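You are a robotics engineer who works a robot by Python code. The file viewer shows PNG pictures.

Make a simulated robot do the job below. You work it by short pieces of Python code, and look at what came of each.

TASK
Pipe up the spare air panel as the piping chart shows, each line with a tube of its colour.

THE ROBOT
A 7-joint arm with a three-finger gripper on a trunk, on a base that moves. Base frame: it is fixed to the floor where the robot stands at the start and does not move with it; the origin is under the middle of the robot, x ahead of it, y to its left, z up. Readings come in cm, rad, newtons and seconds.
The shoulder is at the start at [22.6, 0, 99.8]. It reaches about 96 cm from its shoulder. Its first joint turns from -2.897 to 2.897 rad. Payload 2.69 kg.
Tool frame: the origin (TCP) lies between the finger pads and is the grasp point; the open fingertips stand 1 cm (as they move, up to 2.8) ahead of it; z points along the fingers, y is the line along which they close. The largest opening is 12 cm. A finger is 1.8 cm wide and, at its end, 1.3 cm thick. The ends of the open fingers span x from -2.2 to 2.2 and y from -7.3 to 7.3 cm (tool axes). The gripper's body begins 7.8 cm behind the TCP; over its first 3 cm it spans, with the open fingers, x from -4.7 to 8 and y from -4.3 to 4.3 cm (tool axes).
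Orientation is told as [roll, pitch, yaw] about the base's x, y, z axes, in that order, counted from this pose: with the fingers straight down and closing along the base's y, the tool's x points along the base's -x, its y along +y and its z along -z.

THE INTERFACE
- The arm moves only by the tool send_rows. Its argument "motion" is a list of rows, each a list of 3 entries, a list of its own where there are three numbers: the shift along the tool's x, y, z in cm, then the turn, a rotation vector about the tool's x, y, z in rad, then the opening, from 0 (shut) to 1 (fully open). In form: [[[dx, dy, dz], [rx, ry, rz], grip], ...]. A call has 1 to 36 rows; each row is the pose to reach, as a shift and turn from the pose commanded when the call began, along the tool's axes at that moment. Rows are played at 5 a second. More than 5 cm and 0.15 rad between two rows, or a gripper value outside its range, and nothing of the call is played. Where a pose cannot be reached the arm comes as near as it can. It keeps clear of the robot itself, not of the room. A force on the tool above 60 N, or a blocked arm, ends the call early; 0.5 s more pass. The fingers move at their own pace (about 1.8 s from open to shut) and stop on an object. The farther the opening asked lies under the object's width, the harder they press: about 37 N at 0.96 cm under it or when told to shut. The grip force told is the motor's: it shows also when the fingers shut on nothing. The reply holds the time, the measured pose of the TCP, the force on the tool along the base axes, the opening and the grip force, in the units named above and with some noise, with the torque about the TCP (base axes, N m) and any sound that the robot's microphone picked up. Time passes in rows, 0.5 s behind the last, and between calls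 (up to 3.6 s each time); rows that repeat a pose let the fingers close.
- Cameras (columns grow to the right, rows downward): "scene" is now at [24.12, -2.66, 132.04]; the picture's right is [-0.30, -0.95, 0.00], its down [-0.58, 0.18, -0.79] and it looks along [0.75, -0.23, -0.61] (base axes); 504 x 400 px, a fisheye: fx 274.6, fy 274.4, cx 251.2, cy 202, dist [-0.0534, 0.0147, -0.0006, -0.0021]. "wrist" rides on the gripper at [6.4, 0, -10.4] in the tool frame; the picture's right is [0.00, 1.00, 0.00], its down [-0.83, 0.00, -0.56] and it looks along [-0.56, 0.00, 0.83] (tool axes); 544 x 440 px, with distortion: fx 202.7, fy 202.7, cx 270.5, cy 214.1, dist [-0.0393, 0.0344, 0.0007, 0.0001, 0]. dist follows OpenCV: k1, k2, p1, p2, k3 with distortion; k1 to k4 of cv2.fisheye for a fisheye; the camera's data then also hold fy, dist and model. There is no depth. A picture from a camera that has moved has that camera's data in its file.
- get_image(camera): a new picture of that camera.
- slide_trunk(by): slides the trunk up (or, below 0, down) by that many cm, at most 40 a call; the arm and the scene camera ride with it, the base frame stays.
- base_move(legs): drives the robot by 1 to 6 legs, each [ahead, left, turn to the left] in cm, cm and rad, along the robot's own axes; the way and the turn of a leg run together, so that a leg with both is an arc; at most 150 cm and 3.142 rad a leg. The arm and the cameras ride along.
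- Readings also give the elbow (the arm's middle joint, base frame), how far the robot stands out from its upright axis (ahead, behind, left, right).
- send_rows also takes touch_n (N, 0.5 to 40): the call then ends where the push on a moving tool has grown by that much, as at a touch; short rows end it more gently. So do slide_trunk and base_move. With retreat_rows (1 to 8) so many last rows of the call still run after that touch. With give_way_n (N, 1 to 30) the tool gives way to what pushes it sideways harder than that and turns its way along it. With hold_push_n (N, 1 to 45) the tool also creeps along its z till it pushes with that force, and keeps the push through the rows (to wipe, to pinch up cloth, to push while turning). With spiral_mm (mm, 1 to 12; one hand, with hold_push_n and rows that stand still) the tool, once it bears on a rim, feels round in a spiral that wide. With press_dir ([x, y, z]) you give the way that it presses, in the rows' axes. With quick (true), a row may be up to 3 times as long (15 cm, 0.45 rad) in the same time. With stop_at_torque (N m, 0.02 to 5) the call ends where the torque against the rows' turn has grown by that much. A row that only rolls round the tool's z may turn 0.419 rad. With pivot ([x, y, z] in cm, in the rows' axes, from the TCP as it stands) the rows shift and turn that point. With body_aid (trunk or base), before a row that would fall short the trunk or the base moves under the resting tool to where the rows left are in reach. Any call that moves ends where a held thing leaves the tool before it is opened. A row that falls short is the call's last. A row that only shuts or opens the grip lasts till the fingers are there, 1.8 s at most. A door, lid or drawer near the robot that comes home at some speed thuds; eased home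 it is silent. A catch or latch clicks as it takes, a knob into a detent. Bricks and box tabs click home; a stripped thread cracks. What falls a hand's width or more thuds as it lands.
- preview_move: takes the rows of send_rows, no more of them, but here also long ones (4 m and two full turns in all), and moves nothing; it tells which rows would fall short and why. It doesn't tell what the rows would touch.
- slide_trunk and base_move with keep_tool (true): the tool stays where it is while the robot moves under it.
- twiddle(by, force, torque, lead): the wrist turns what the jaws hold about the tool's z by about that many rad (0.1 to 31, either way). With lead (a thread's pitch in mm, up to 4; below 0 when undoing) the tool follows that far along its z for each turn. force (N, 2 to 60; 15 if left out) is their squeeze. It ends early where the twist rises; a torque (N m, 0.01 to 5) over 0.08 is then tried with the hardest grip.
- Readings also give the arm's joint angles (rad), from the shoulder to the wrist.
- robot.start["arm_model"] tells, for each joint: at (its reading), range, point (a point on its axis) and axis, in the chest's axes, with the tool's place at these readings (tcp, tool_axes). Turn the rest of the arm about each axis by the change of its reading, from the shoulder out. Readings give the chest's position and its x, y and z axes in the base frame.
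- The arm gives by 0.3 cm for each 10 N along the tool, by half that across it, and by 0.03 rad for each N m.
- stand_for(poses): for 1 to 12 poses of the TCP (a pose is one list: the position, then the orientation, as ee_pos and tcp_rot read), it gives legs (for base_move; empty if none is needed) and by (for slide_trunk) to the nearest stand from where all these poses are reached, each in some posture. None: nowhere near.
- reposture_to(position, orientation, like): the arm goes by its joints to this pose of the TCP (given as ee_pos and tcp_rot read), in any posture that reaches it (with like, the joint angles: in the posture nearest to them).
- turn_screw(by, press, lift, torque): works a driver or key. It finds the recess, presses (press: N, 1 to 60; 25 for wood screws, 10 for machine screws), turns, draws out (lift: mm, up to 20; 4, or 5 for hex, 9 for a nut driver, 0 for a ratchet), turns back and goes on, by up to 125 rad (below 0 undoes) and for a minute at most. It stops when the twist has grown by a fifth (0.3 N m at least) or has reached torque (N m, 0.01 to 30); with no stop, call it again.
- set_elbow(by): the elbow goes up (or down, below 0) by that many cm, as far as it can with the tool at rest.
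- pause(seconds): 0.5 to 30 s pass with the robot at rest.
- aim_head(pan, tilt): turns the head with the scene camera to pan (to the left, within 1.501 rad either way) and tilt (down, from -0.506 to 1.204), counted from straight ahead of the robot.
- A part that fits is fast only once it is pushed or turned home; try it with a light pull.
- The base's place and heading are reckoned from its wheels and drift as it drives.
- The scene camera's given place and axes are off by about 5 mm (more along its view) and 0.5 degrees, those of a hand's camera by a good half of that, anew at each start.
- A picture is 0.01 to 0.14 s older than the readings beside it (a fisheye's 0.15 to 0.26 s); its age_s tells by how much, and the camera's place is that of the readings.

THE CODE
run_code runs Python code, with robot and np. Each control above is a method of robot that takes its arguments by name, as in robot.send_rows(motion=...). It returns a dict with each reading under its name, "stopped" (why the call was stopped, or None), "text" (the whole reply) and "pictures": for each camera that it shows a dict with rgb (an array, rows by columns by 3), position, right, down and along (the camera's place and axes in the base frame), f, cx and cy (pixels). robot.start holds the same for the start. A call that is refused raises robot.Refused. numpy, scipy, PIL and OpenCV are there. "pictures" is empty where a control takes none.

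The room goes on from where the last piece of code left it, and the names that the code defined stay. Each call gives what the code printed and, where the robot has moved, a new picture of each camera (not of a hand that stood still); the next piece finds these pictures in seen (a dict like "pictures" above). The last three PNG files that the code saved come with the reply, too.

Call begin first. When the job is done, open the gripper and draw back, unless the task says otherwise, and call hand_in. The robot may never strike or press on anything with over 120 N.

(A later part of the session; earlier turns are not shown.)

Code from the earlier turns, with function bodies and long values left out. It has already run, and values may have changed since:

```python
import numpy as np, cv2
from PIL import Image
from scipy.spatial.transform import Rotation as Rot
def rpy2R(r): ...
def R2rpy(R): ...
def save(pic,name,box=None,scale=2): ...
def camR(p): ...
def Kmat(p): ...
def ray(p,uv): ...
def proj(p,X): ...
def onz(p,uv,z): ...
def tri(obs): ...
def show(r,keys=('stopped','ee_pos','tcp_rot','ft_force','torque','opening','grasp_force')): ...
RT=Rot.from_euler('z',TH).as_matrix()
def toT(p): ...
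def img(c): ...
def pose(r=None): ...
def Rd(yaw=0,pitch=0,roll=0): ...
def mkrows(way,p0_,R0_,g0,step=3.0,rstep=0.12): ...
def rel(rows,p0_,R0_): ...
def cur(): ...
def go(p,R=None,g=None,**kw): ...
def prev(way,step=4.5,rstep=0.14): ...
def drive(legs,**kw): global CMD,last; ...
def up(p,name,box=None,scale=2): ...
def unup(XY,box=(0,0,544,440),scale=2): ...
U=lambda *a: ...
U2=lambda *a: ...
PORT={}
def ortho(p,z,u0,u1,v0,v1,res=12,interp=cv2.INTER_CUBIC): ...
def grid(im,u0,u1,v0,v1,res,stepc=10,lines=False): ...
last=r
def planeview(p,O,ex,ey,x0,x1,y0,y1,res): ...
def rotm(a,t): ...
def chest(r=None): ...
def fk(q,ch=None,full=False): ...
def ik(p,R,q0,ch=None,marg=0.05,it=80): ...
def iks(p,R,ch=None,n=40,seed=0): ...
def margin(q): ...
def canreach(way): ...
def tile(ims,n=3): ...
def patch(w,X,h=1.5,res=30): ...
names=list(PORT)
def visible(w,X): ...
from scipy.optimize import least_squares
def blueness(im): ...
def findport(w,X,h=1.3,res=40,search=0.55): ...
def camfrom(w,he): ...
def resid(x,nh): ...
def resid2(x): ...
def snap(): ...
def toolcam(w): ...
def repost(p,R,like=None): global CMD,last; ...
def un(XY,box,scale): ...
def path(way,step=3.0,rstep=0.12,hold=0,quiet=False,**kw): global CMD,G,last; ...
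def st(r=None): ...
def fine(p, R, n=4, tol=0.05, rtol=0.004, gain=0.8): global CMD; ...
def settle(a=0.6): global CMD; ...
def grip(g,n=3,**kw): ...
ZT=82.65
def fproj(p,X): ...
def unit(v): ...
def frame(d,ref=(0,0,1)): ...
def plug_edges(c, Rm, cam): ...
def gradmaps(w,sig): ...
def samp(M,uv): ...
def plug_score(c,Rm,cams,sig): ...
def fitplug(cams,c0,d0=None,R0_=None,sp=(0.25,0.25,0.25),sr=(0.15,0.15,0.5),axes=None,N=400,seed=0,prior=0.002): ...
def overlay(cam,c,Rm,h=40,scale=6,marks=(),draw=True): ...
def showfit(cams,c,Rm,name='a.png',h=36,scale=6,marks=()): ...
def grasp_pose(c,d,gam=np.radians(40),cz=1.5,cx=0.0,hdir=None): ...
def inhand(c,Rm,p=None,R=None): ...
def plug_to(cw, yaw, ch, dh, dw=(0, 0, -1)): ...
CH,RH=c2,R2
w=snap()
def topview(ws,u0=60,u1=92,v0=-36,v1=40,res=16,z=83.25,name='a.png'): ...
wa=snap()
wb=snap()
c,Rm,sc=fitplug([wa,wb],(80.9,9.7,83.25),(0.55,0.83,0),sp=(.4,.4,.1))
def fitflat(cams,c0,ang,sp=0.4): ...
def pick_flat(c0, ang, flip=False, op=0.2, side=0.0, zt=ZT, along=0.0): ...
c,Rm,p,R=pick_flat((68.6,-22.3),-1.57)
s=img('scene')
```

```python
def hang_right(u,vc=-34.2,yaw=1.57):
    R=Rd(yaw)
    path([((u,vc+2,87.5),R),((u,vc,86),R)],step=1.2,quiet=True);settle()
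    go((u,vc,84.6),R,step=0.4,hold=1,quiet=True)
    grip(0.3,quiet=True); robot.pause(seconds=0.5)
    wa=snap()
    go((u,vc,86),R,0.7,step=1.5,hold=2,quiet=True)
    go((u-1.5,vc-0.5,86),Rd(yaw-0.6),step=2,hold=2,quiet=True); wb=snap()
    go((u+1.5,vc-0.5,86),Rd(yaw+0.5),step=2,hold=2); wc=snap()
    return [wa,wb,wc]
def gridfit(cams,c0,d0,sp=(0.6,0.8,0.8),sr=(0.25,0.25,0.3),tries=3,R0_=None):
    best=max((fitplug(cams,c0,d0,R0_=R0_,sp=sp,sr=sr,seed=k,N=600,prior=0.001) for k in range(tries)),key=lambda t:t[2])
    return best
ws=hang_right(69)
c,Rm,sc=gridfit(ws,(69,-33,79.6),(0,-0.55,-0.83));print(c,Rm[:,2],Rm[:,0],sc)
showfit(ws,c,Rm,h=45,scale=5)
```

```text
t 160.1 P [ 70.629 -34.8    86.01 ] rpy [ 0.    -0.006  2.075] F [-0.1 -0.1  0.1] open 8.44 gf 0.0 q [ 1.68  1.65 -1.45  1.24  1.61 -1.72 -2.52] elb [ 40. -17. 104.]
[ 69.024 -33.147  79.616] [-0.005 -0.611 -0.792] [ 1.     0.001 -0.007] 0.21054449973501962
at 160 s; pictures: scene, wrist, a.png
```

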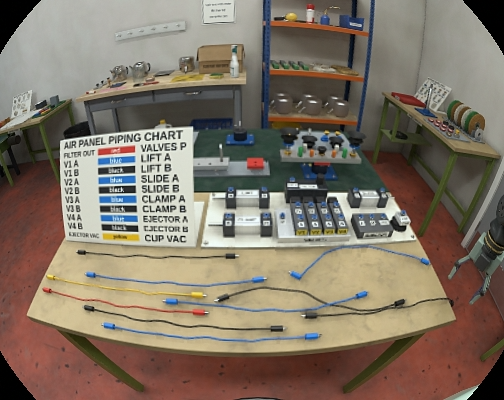

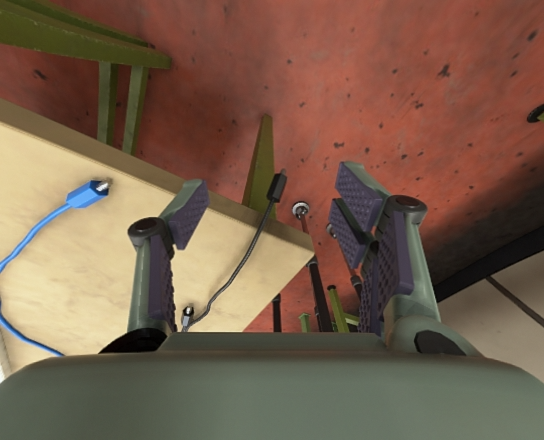

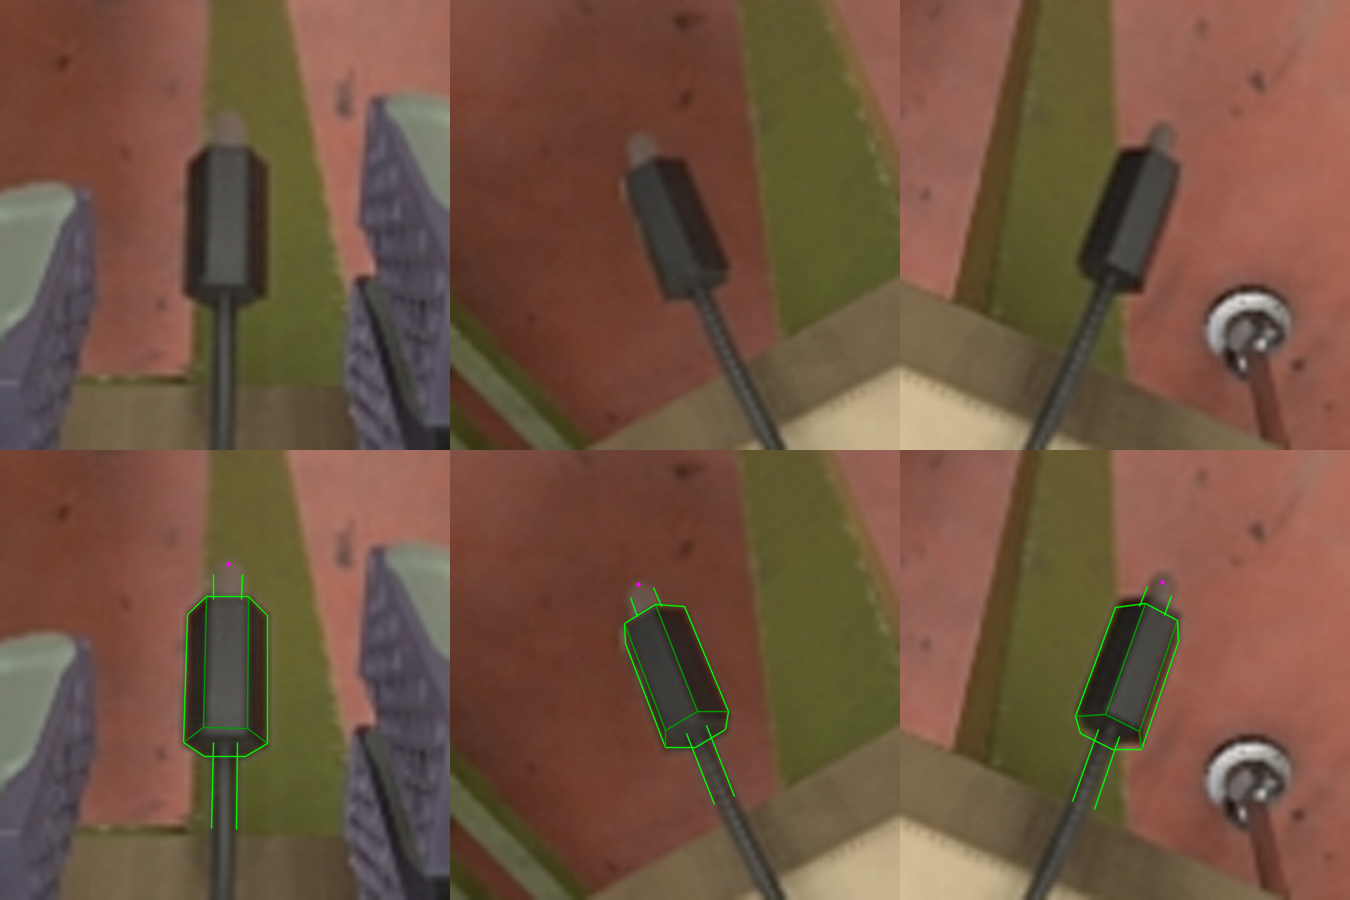

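```python
def fit_inhand(ch,Rh,n=2,sp=(.15,.15,.15),sr=(.08,.1,.15)):
    ws=[toolcam(snap()) for i in range(n)]
    c,R,sc=fitplug(ws,ch,R0_=Rh,sp=sp,sr=sr)
    return c,R,sc,ws[0]
def canon(d,opening):
    d=unit(d); x=unit(np.array([0,1.,0])-d*d[1]); R=np.array([x,np.cross(d,x),d]).T
    return R if opening>1.3 else R@rotm(np.array([0,0,1.]),np.pi/6)
def regrasp(ws,c,Rm,gam=40,cz=1.5,cx=0.0,hdir=None,op=0.28,back=5):
    global CH,RH
    g=np.radians(gam)
    pg,Rg=grasp_pose(c,Rm[:,2],g,cz,cx,hdir)
    go(pg-Rg[:,2]*back,Rg,op,hold=2,quiet=True);settle()
    go(pg-Rg[:,2]*2.3,Rg,step=1.2,hold=1,quiet=True);settle()
    wd=snap()
    c1,Rm1,sc=fitplug([wd],c,R0_=Rm,axes=camR(wd),sp=(.2,.2,.06),sr=(.03,.03,.1));print('refit',c1,c1-c,Rm1[:,2],sc)
    pg,Rg=grasp_pose(c1,Rm1[:,2],g,cz,cx,hdir)
    r=go(pg,Rg,step=0.5,touch_n=4,hold=1)
    if r['stopped']: return
    we=snap(); ch,Rh=inhand(c1,Rm1);print('before closing',ch,Rh[:,2])
    grip(0)
    d=Rh[:,2]*[1,0,1]
    CH,RH,sc,wf=fit_inhand(ch*[1,0,1],canon(d,last['opening']));print('in hand',CH,RH[:,2],np.degrees(np.arctan2(RH[0,2],RH[2,2])),sc)
    Image.fromarray(np.concatenate([overlay(wd,c1,Rm1),overlay(we,c1,Rm1),overlay(wf,CH,RH),overlay(wf,CH,None)],1)).save('a.png')
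regrasp(ws,c,Rm)
p,R=pose()
p1,R1=plug_to((74,-12,104),0.5,CH,RH[:,2]);p2,R2=plug_to((76,-3,116),0.2,CH,RH[:,2])
way=[(p+[0,-0.5,7],R),((70,-27,96),Rd(1.2,-0.3)),(p1,R1),(p2,R2)]
print(canreach(way))
```

```text
refit [ 69.126 -33.168  79.604] [ 0.102 -0.021 -0.012] [-0.003 -0.618 -0.786] 0.23737931396130316
t 164.2 P [ 68.964 -33.234  81.1  ] rpy [ 0.005 -0.032  1.566] F [ 0.2  0.1 -0.8] open 3.35 gf 0.2 q [ 1.75  1.59 -1.5   1.34  1.61 -1.66 -1.97] elb [ 37. -17. 102.]
before closing [-0.019 -0.169  1.496] [ 0.643 -0.004  0.766]
t 166.0 P [ 68.962 -33.31   81.13 ] rpy [ 0.005 -0.032  1.566] F [ 0.1 -0.   0. ] open 1.41 gf 36.6 q [ 1.75  1.6  -1.5   1.34  1.61 -1.67 -1.97] elb [ 37. -17. 102.]
in hand [0.02  0.034 1.567] [0.668 0.009 0.744] 41.94543118028656 0.2265981444318351
(True, 'every row is in reach')
at 166 s; pictures: scene, wrist, a.png
```

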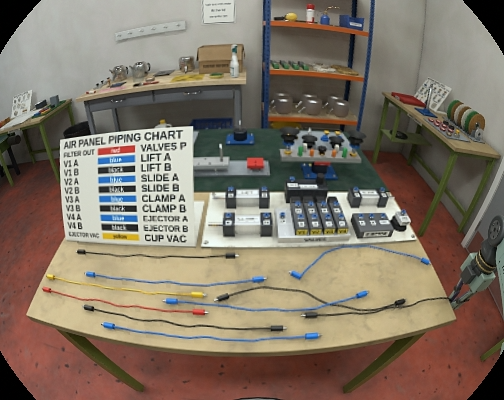

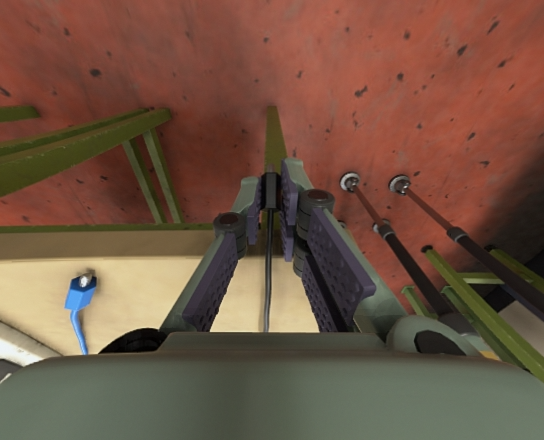

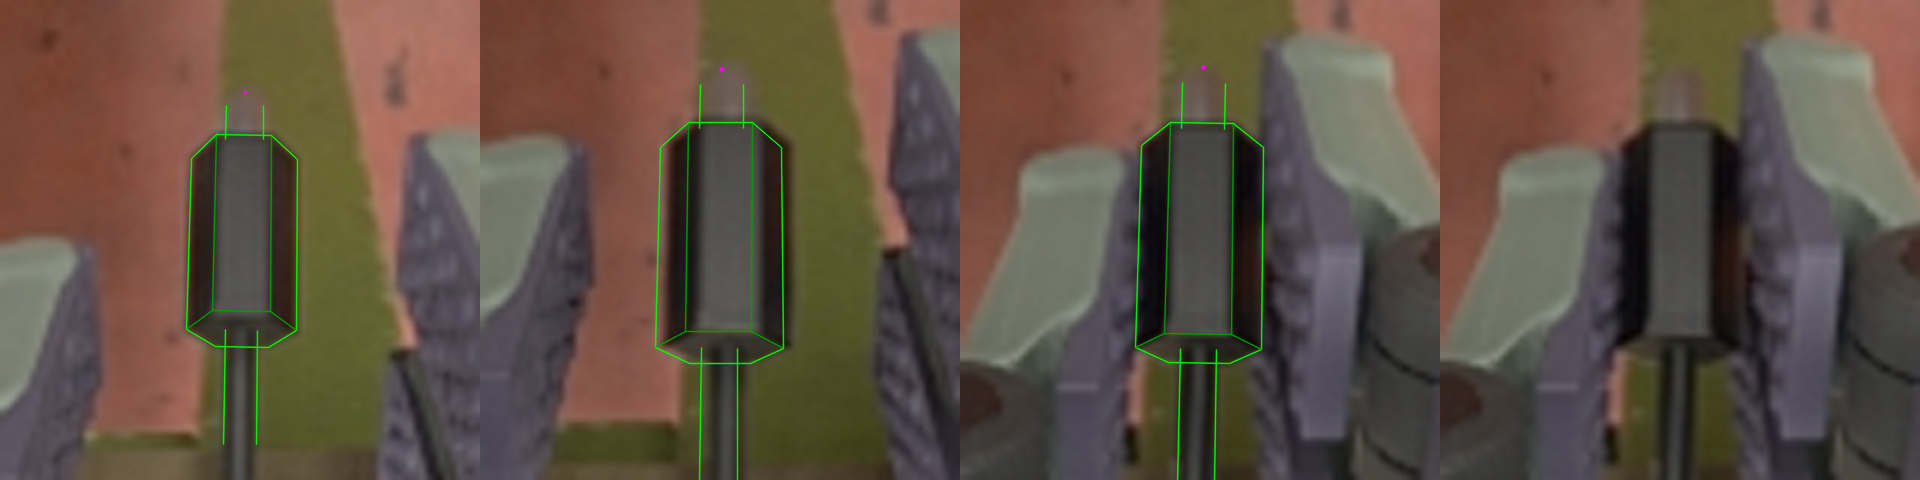

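```python
assert 1.1<last['opening']<1.5
path(way,step=1.6,rstep=0.07,hold=5)
s=img('scene');save(s,'b.png',(200,60,504,350),4)
```

```text
t 174.1 P [ 74.827  -3.318 117.29 ] rpy [-0.006 -0.732  0.205] F [-0.5 -0.  -0.1] open 1.41 gf 37.1 q [ 1.99  1.91 -0.81  1.94  2.2  -1.35  0.06] elb [ 29. -12. 115.]
at 174 s; pictures: scene, wrist, b.png
```

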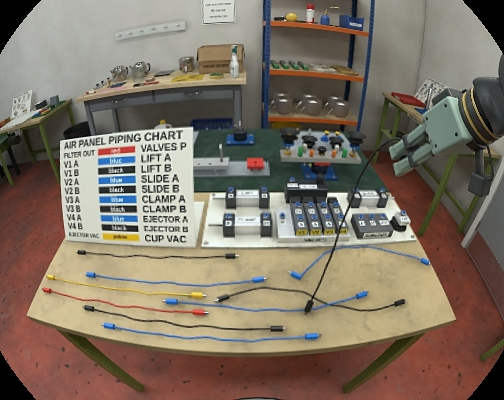

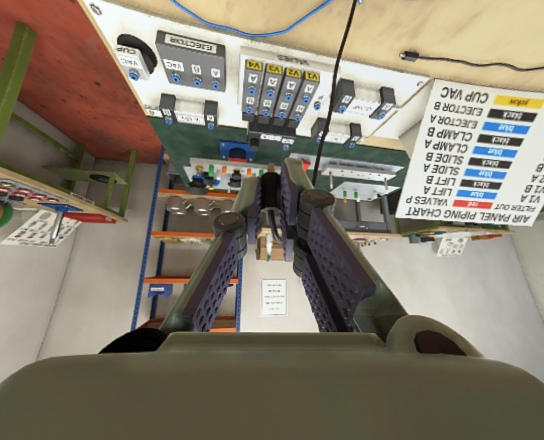

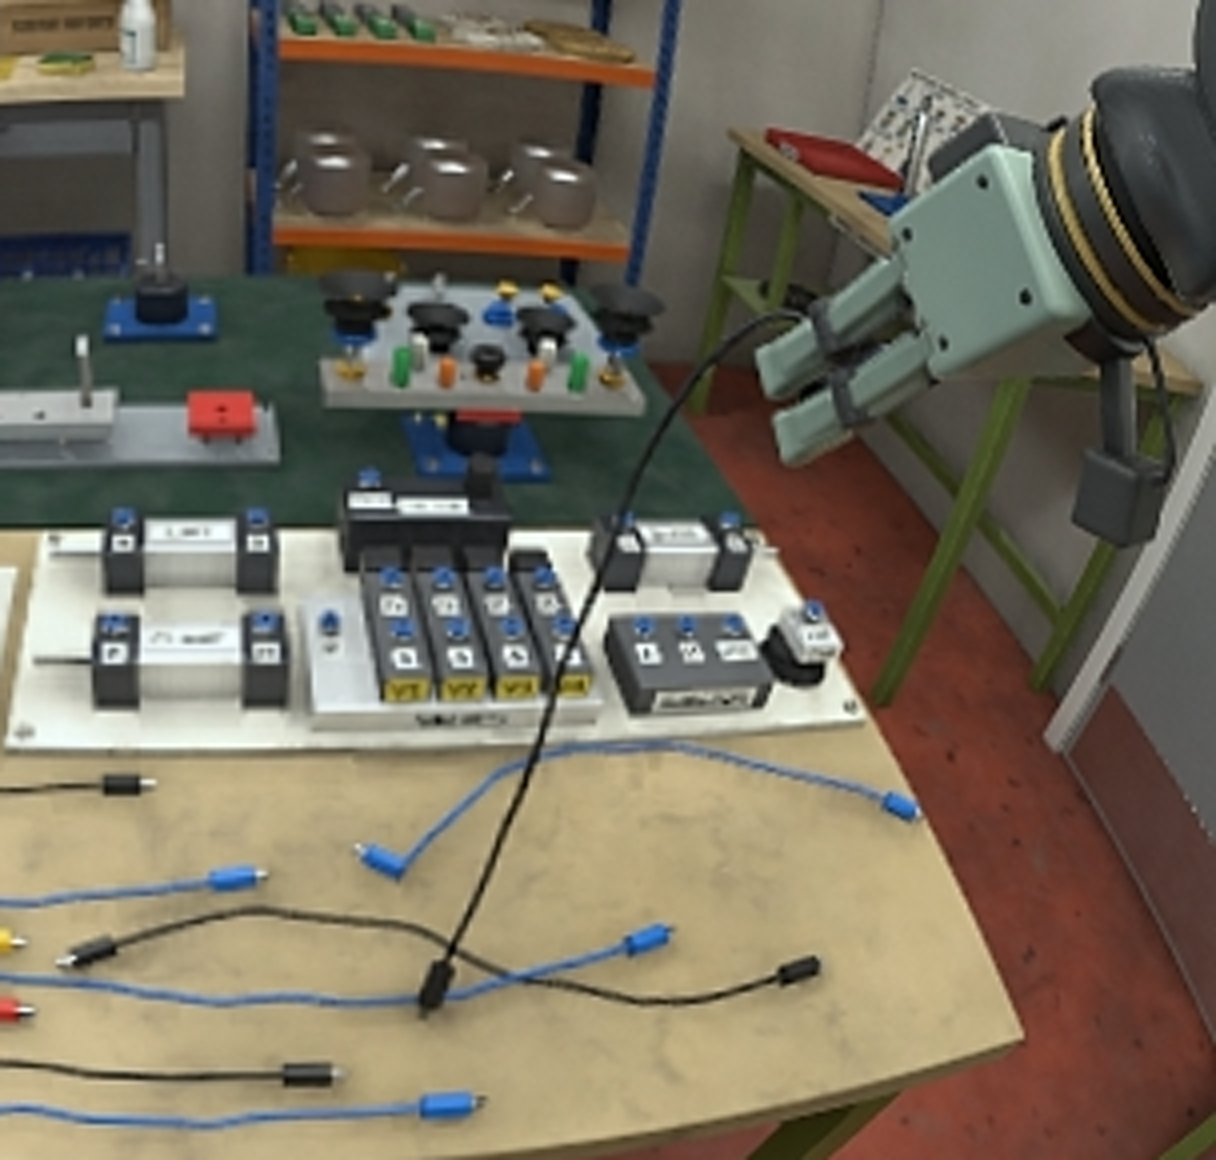

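```python
def PT_(cw,yaw): return plug_to(cw,yaw,CH,RH[:,2])
way=[PT_((74,1,122),0.2),PT_((82,-7,122),0.2)]
print(canreach(way)[1]); path(way,step=1.2,hold=8)
s1=img('scene')
X=PORT['SLB']
way=[PT_((84,-8,116),0.2),PT_((92,-12,110),0.15),PT_((102,-18,101),0.1),PT_(X+[0,0,2.2+3.5],0.1)]
print(canreach(way)[1]); path(way,step=1.5,hold=3);settle()
s=img('scene');save(np.concatenate([s1['rgb'][100:330,260:504],s['rgb'][100:330,260:504]],1),'b.png',None,3)
w=snap();save(w,'a.png',(200,90,340,230),6)
```

```text
every row is in reach
t 179.2 P [ 81.028  -7.527 123.24 ] rpy [-0.006 -0.732  0.205] F [-0.1 -0.1 -0.3] open 1.41 gf 37.1 q [ 1.67  1.93 -0.78  1.57  2.03 -1.57  0.02] elb [ 40. -13. 116.]
every row is in reach
t 186.0 P [106.587 -21.167  95.77 ] rpy [-0.009 -0.732  0.106] F [ 0.3 -0.4  0.1] open 1.41 gf 36.3 q [ 1.16  1.61 -1.24  0.97  1.63 -1.16 -0.32] elb [ 58. -12. 103.]
at 186 s; pictures: scene, wrist, b.png, a.png
```

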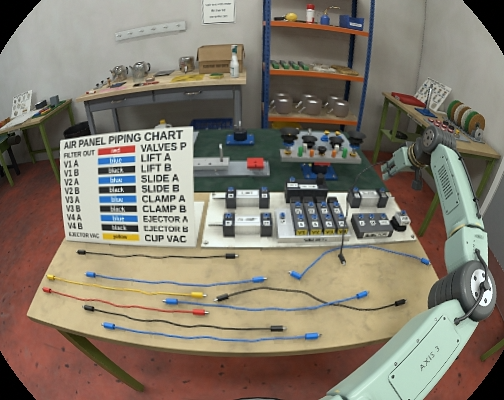

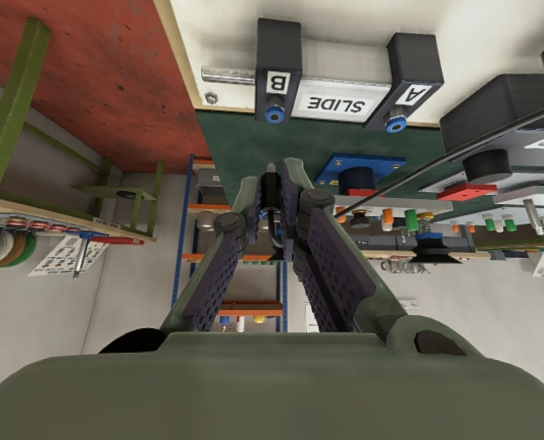

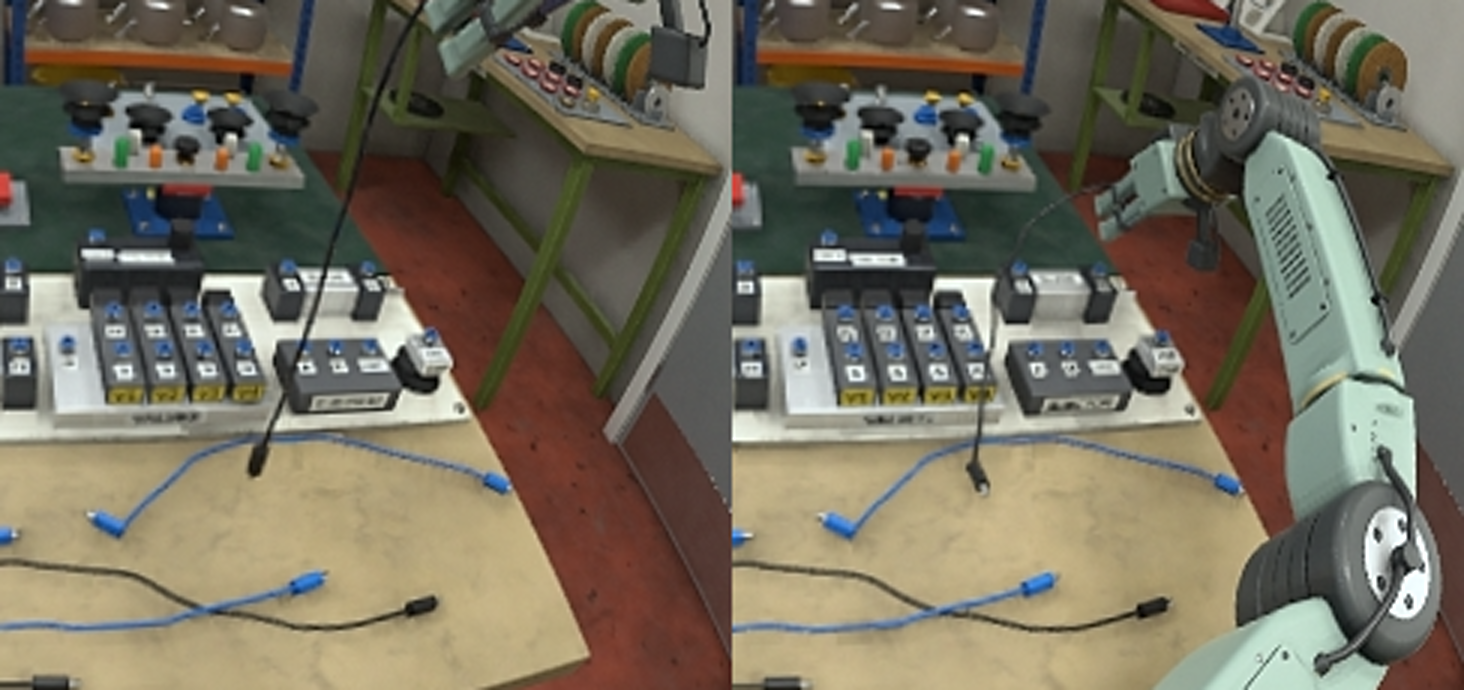

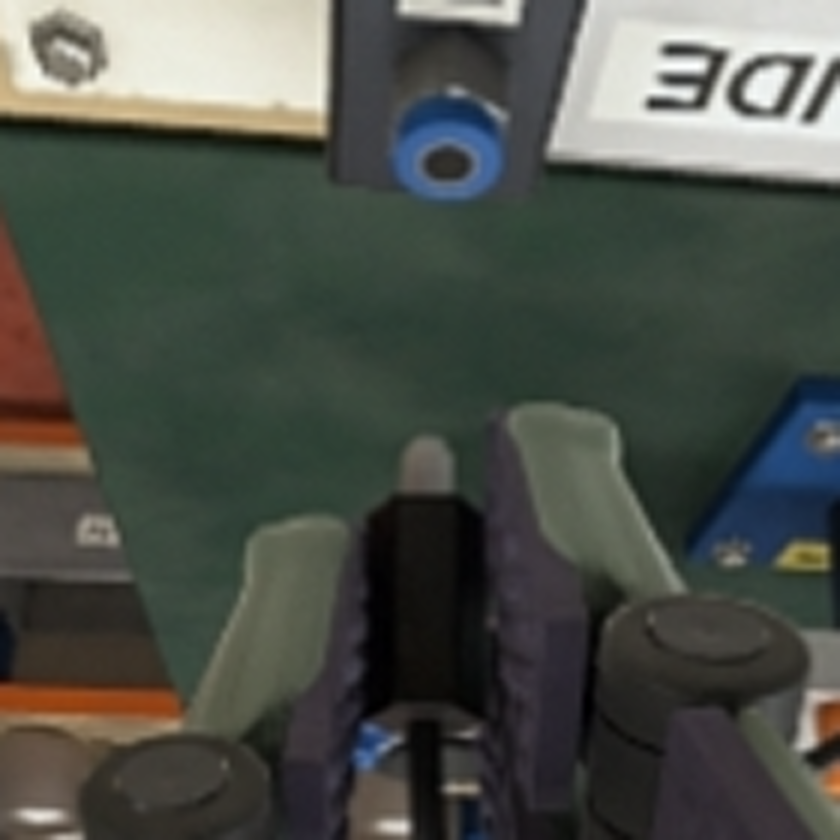

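```python
def tipw():
    p,R=pose(); return p+R@(CH+RH[:,2]*2.2), R@RH[:,2]
def see_port(k,n=2):
    out=[]
    for i in range(n):
        w=snap(); X,s,m=findport(w,PORT[k]); out.append(X)
    X=np.mean(out,0); return X,s,m,w
def portimg(w,k,X,h=45,scale=7):
    p,R=w['tp'],w['tR']; c=p+R@CH; Rm=R@RH
    t=c+Rm[:,2]*2.2
    uv=fproj(w,(t+X)/2); x0=int(round(uv[0]))-h;y0=int(round(uv[1]))-h+12
    im=cv2.copyMakeBorder(w['rgb'],300,300,300,300,0)[y0+300:y0+300+2*h,x0+300:x0+300+2*h]
    im=cv2.resize(im,None,fx=scale,fy=scale,interpolation=cv2.INTER_CUBIC); im=(255*(im/255.)**0.75).astype('u1'); raw=im.copy()
    tp=lambda q: tuple(int(round(v)) for v in (q-[x0,y0]+0.5)*scale-0.5)
    A,B,W=plug_edges(np.array([c]),Rm[None],w)
    for a,b,ww in zip(fproj(w,A[0]),fproj(w,B[0]),W[0]):
        if ww>0: cv2.line(im,tp(a),tp(b),(0,255,0) if ww>0.3 else (0,160,0),1,cv2.LINE_AA)
    th=np.linspace(0,2*np.pi,40)
    for r in(0.31,0.675): cv2.polylines(im,[np.array([tp(q) for q in fproj(w,X+np.c_[r*np.cos(th),r*np.sin(th),0*th])])],True,(255,255,0),1,cv2.LINE_AA)
    cv2.line(im,tp(fproj(w,t)),tp(fproj(w,np.array([t[0],t[1],X[2]]))),(255,0,255),1)
    return np.concatenate([raw,im],1)
c_,R_,sc,_=fit_inhand(CH,RH,3,sp=(.08,.08,.08),sr=(.05,.05,.1));print('in hand',c_,R_[:,2],sc,'was',CH,RH[:,2])
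X,s,m,w=see_port('SLB');print('seen',X,X-PORT['SLB'],s,m,'tip',tipw())
print('SLA',findport(w,PORT['SLA'])[0]-PORT['SLA'])
i1=portimg(w,'SLB',X)
go(*PT_(PORT['SLB']+[0,0,2.2+1.5],0.1),step=0.7,hold=2);settle()
X,s,m,w=see_port('SLB');print('seen',X,X-PORT['SLB'],s,m,'tip',tipw())
print('SLA',findport(w,PORT['SLA'])[0]-PORT['SLA'])
Image.fromarray(np.concatenate([i1,portimg(w,'SLB',X)],0)).save('a.png')
```

```text
in hand [0.01  0.018 1.593] [ 0.667 -0.019  0.745] 0.23804455095832036 was [0.02  0.034 1.567] [0.668 0.009 0.744]
seen [107.301 -20.922  88.98 ] [-0.562 -0.05   0.   ] 0.1696114378600182 0.12844037 tip (array([107.611, -21.032,  92.391]), array([-0.   ,  0.003, -1.   ]))
SLA [-0.562 -0.166  0.   ]
t 187.1 P [106.856 -21.06   93.94 ] rpy [-0.009 -0.732  0.106] F [ 0.4 -0.3 -0.7] open 1.41 gf 37.0 q [ 1.17  1.61 -1.29  0.99  1.66 -1.12 -0.32] elb [ 57. -12. 103.]
seen [107.301 -20.932  88.98 ] [-0.562 -0.059  0.   ] 0.2755505749145763 0.2647059 tip (array([107.881, -20.925,  90.561]), array([-0.   ,  0.003, -1.   ]))
SLA [-0.562 -0.194  0.   ]
at 187 s; pictures: scene, wrist, a.png
```

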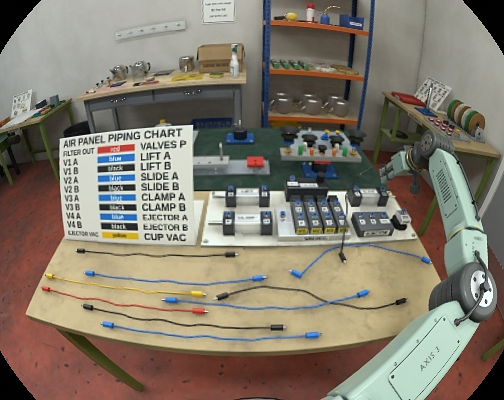

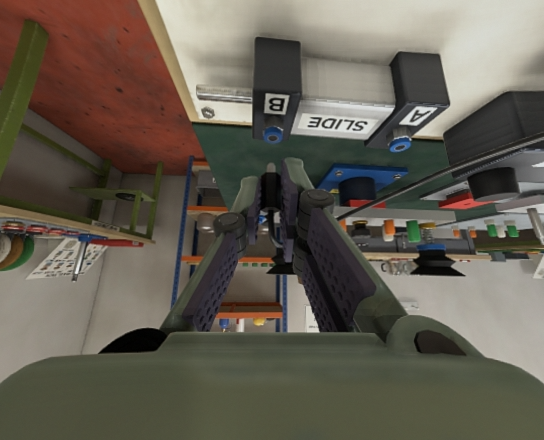

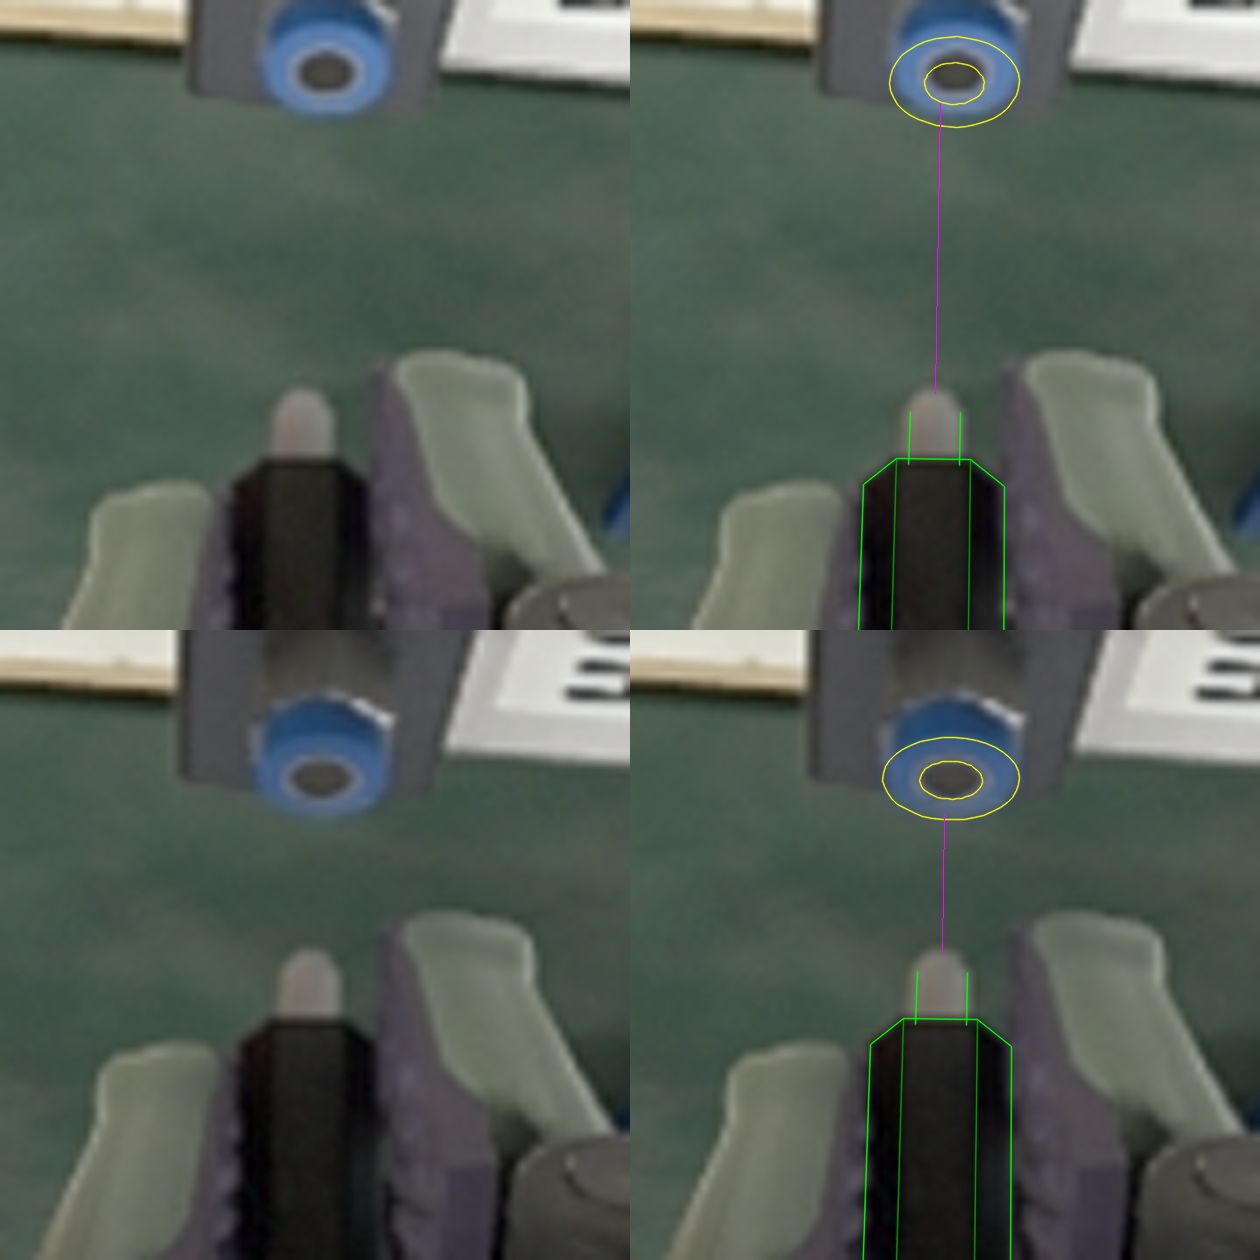

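```python
FILLED=set()
OFF=np.array([0.,0,0])   # last seen offset of the panel in the arm's readings
def locate(k,n=2,off0=None,use=None,verbose=True,maxd=24):
    global OFF
    ws=[snap() for i in range(n)]; w=dict(ws[0]); w['rgb']=np.mean([x['rgb'] for x in ws],0).round().astype('u1')
    x=np.r_[OFF if off0 is None else off0,0,0,0]; X0=PORT[k]; cpos=w['position']
    T=lambda x,X: X0+x[:3]+(X-X0)@Rot.from_rotvec(x[3:]).as_matrix().T
    x0=x.copy()
    for it,sr in enumerate((0.9,0.4)):
        ob=[]
        for j in names:
            if j in FILLED or (use is not None and j not in use): continue
            X=T(x,PORT[j]); d=X-cpos
            if not visible(w,X) or -d[2]/np.linalg.norm(d)<0.27 or np.linalg.norm(d)>maxd: continue
            Y,s,m=findport(w,X,h=1.7,search=sr)
            if s>0.12 and m>0.1: ob.append((j,fproj(w,Y)))
        if not ob: print('no port seen'); return None,w
        f=lambda x: np.r_[np.concatenate([(fproj(w,T(x,PORT[j]))-uv)/(0.2 if j==k else 0.35) for j,uv in ob]),(x[:3]-x0[:3])/0.3,x[3:]/0.006]
        sol=least_squares(f,x,loss='soft_l1',f_scale=1.5); x=sol.x
    sd=np.sqrt(np.diag(np.linalg.inv(sol.jac.T@sol.jac)))
    if verbose: print('off',x[:3],'rot',x[3:],'sd',sd[:3],{j:np.round(fproj(w,T(x,PORT[j]))-uv,1).tolist() for j,uv in ob})
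    X=T(x,X0)
    for j,uv in ob:
        if j==k:
            d=ray(w,uv); X=cpos+d*((X-cpos)@d)
    OFF=X-X0
    return X,w
X,w=locate('SLB',off0=np.array([-0.2,-0.05,-0.2])); print(X,tipw())
Image.fromarray(portimg(w,'SLB',X)).save('a.png')
```

```text
off [-0.422 -0.04  -0.139] rot [-0.002 -0.     0.002] sd [0.066 0.017 0.047] {'SLA': [-0.0, 0.1], 'SLB': [0.0, -0.0]}
[107.442 -20.913  88.842] (array([107.881, -20.925,  90.561]), array([-0.   ,  0.003, -1.   ]))
at 187 s; pictures: a.png
```

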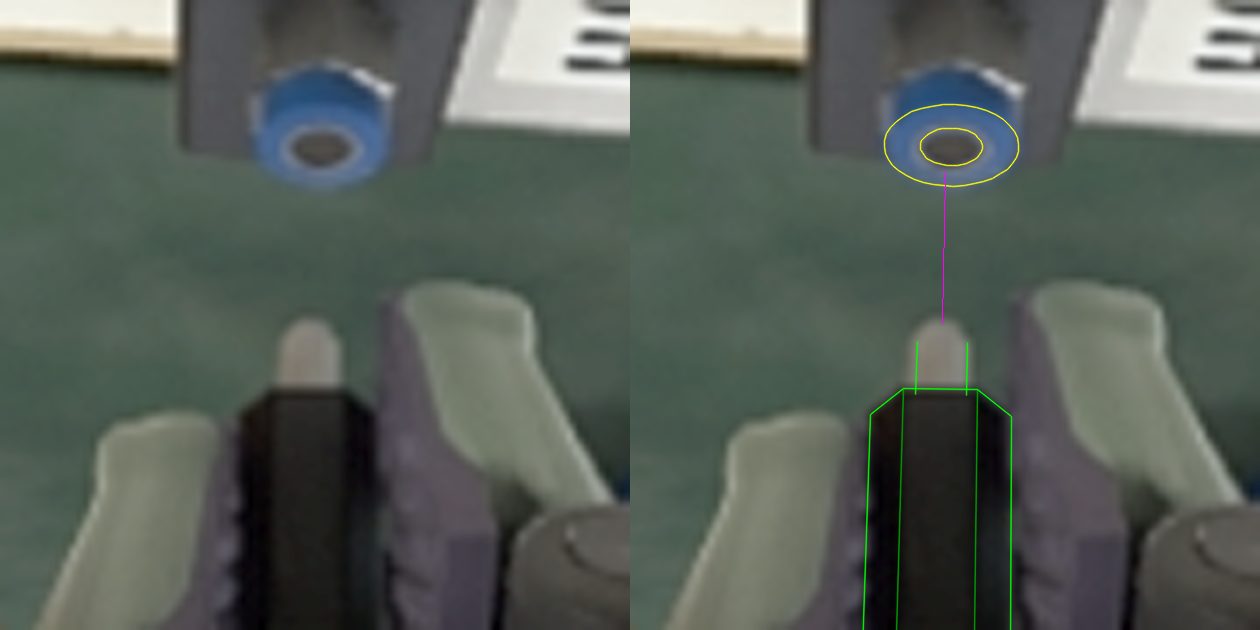

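```python
CH=(CH+2*c_)/3; RH=canon(RH[:,2]+2*R_[:,2],1.4)
def shift(dv,step=0.5,**kw):
    p,R=cur(); return go(p+np.array(dv,float),R,step=step,**kw)
def align(k,h=0.6,n=4,tol=0.06,**kw):
    for i in range(n):
        X,w=locate(k,**kw)
        if X is None: return None,w
        t,d=tipw(); e=X+[0,0,h]-t; print('  tip error',e)
        if np.hypot(e[0],e[1])<tol and abs(e[2])<0.25 or i==n-1: break
        shift(e*[1,1,1 if abs(e[2])>0.15 else 0],hold=2,quiet=True)
    return X,w
X,w=align('SLB',0.8)
i1=portimg(w,'SLB',X)
r=shift((0,0,-1.5),step=0.1,touch_n=3)
t,d=tipw();print('tip-port',t-X)
w=snap();Image.fromarray(np.concatenate([i1,portimg(w,'SLB',X)],0)).save('a.png')
```

```text
off [-0.43  -0.041 -0.132] rot [-0.002 -0.     0.001] sd [0.065 0.017 0.047] {'SLA': [-0.0, 0.1], 'SLB': [0.0, -0.0]}
  tip error [-0.471  0.063 -0.904]
off [-0.452 -0.11  -0.151] rot [-0.002 -0.     0.001] sd [0.067 0.017 0.042] {'SLA': [-0.0, 0.0], 'SLB': [0.0, -0.0]}
  tip error [-0.066 -0.053  0.017]
off [-0.461 -0.114 -0.155] rot [-0.002 -0.     0.001] sd [0.067 0.017 0.042] {'SLA': [-0.0, 0.0], 'SLB': [0.0, -0.0]}
  tip error [-0.084 -0.06   0.023]
off [-0.382 -0.056 -0.117] rot [-0.002 -0.     0.001] sd [0.068 0.018 0.043] {'SLA': [0.0, 0.1], 'SLB': [-0.0, -0.0]}
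  tip error [ 0.012  0.038 -0.069]
t 192.8 P [106.23  -21.137  92.   ] rpy [-0.009 -0.732  0.106] F [-0.   1.2  1.2] open 1.41 gf 36.8 q [ 1.2   1.57 -1.29  1.04  1.63 -1.11 -0.3 ] elb [ 57. -13. 101.]
   > stopped in row 13: the force on the tool changed by as much as was asked; the commanded pose now lies on the row's line, as far along as the tool got
tip-port [-0.203 -0.124 -0.251]
at 193 s; pictures: scene, wrist, a.png
```

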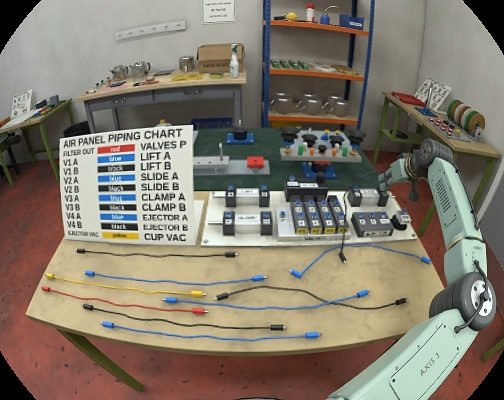

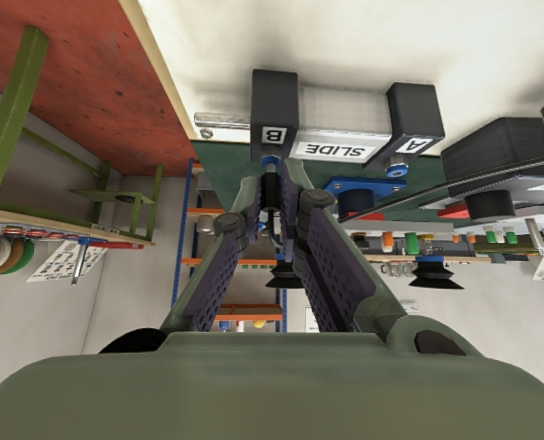

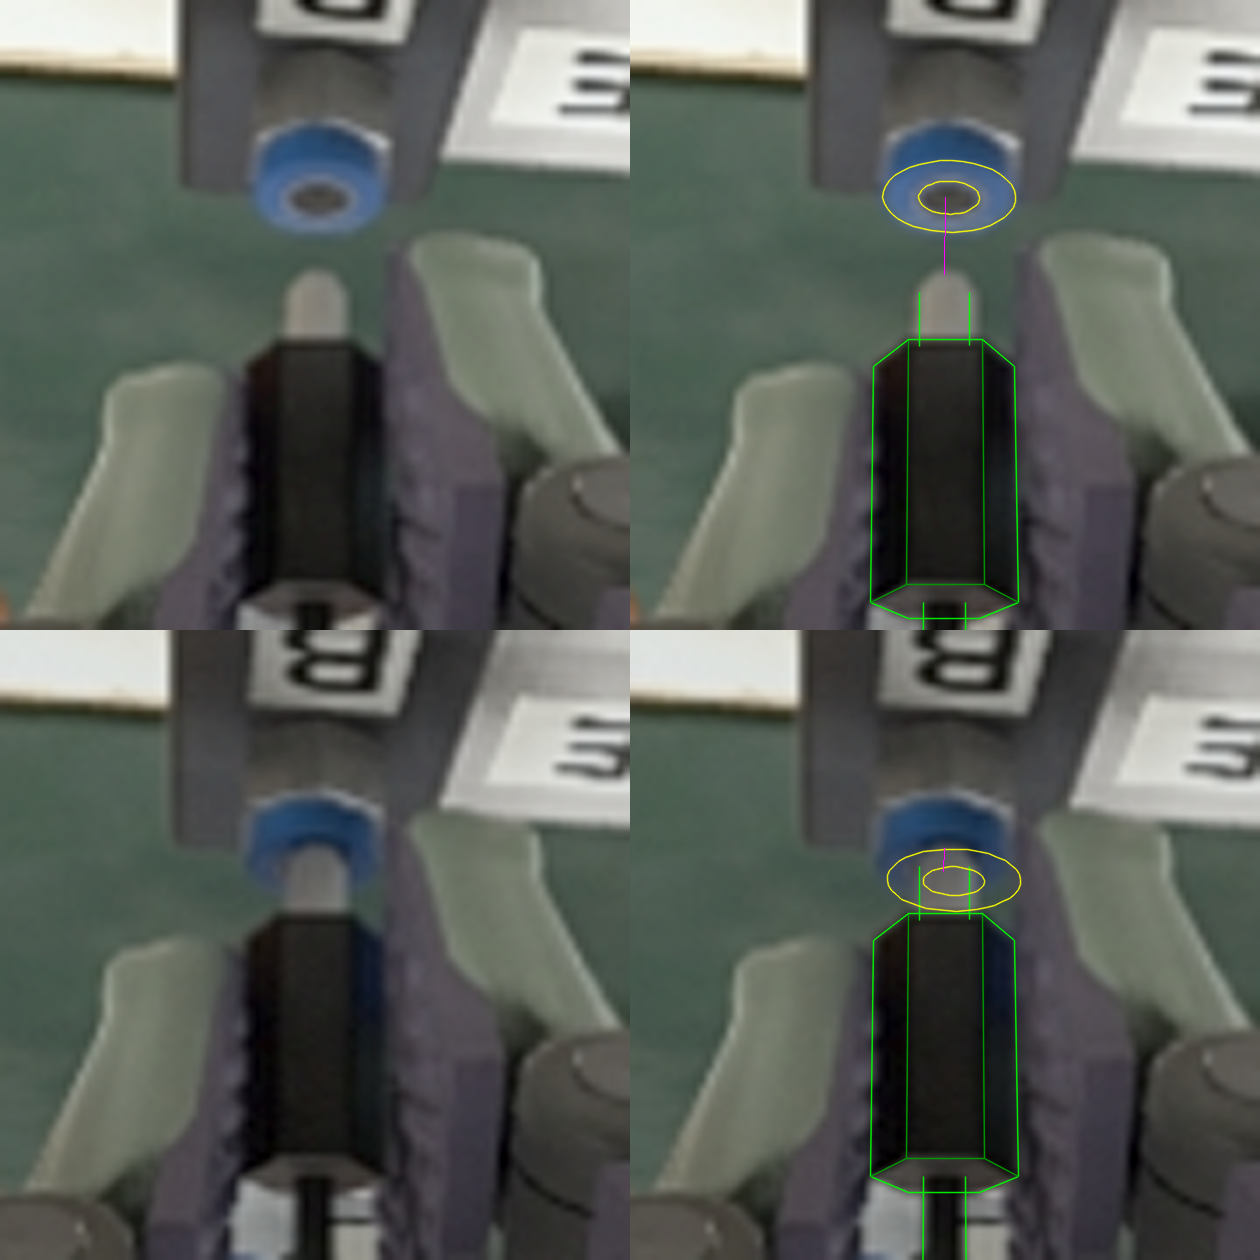

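```python
def force(): return RT.T@np.array(last.get('mean force',last['ft_force']))
ims=[]
for i in range(8):
    shift((0,0,-0.15),step=0.15,hold=3,quiet=True); t,d=tipw(); F=force()
    snd=[l for l in last['text'].split('\n') if 'sound' in l or 'click' in l or 'heard' in l]
    print(i,t-X,np.round(F,1),last['opening'],snd)
    ims.append(overlay(toolcam(snap()),CH+RH[:,2],None,30,6))
    if np.linalg.norm(F)>12: break
Image.fromarray(tile(ims,4)).save('a.png')
```

```text
0 [-0.187  0.035 -0.22 ] [0.2 0.7 3.4] 1.41 []
1 [-0.167  0.04  -0.236] [1.2 0.2 5. ] 1.41 []
2 [-0.151  0.031 -0.256] [1.2 1.1 5.2] 1.41 []
3 [ 0.031 -0.037 -0.611] [3.8 0.4 4.6] 1.41 []
4 [ 0.038 -0.024 -0.634] [5.7 0.2 6.3] 1.41 []
5 [ 0.084 -0.046 -0.672] [ 5.7 -0.2  8. ] 1.41 []
6 [ 0.081 -0.044 -0.722] [5.7 0.  9.7] 1.41 []
7 [ 0.219 -0.023 -0.773] [ 6.4 -1.5 11. ] 1.41 []
at 202 s; pictures: scene, wrist, a.png
```

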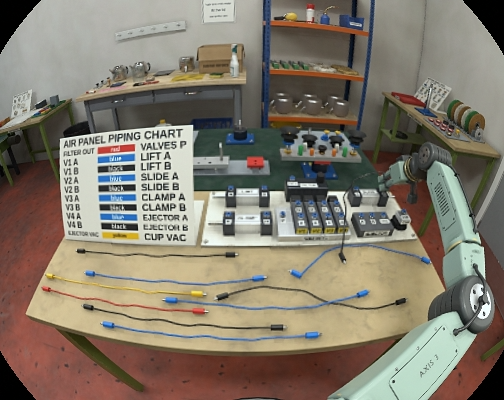

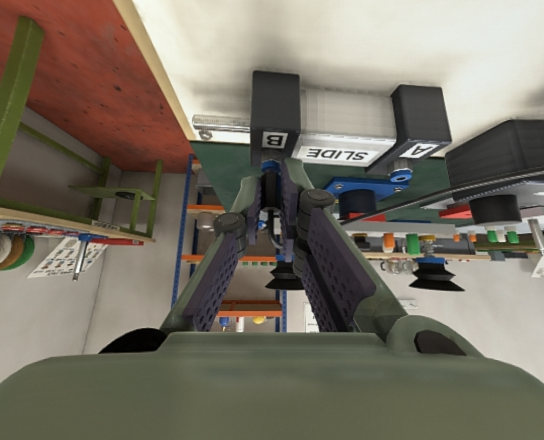

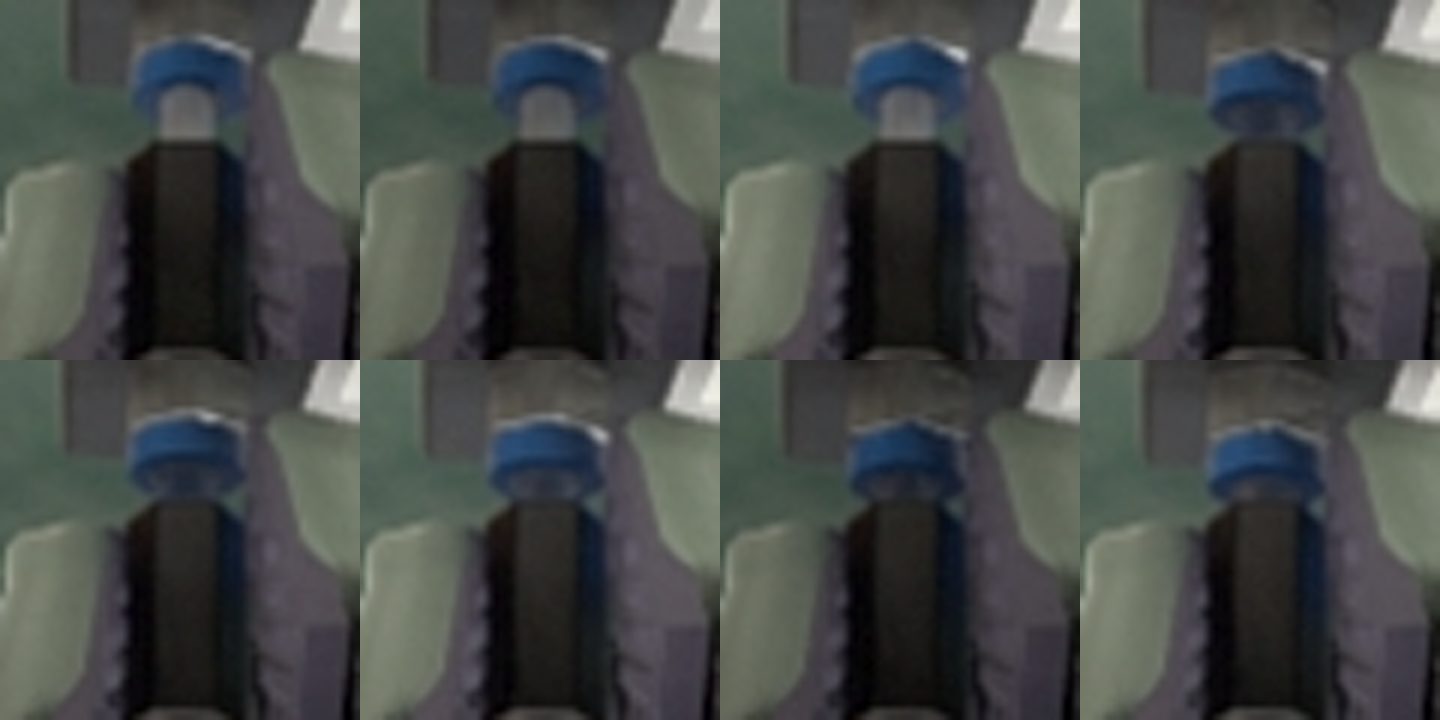

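```python
ims=[]
for i in range(10):
    F=force(); lat=np.clip(F[:2]*0.025,-0.15,0.15)*(np.abs(F[:2])>1.2)
    dz=-0.15 if np.hypot(*F[:2])<4 else 0
    shift((lat[0],lat[1],dz),step=0.3,hold=3,quiet=True); t,d=tipw(); F=force()
    snd=[l for l in last['text'].split('\n') if 'sound' in l or 'click' in l or 'heard' in l]
    print(i,lat,dz,t-X,np.round(F,1),last['opening'],snd)
    ims.append(overlay(toolcam(snap()),CH+RH[:,2],None,30,6))
    if F[2]>22 or snd: break
Image.fromarray(tile(ims,4)).save('a.png'); print(last['text'])
```

```text
0 [ 0.15  -0.037] 0 [ 0.232 -0.03  -0.787] [ 2.3 -0.5 11.3] 1.41 []
1 [ 0.059 -0.   ] -0.15 [ 0.111  0.127 -0.88 ] [0.7 0.9 9.6] 1.41 ['heard: snap']
time: 203.3
ee_pos: [91.28, -58.73, 91.36]
tcp_rot: [-0.007, -0.742, -0.271]
ft_force: [1.3, 1.6, 9.4]
mean force: [1.02, 0.57, 9.63]
torque: [0.01, -0.13, -0.03]
opening: 1.41
grasp_force: 36.9
joint angles: [1.199, 1.553, -1.29, 1.04, 1.618, -1.091, -0.311]
elbow: [47.73, -33.04, 100.59]
joints allow a turn about the tool's z of: [3.316, -2.618]
trunk travel left (down, up): [-58.1, 3.2]
robot x, y, heading: [23.96, 11.48, -0.375]
stands out: [92.0, 30.6, 30.6, 46.6]
chest position: [35.44, 6.97, 100.48]
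chest axes: [[0.9294, -0.3691, 0.0008], [0.3691, 0.9294, -0.0005], [-0.0006, 0.0008, 1.0]]
head pan, tilt: [0.0, 0.66]
heard: snap
at 203 s; pictures: scene, wrist, a.png
```

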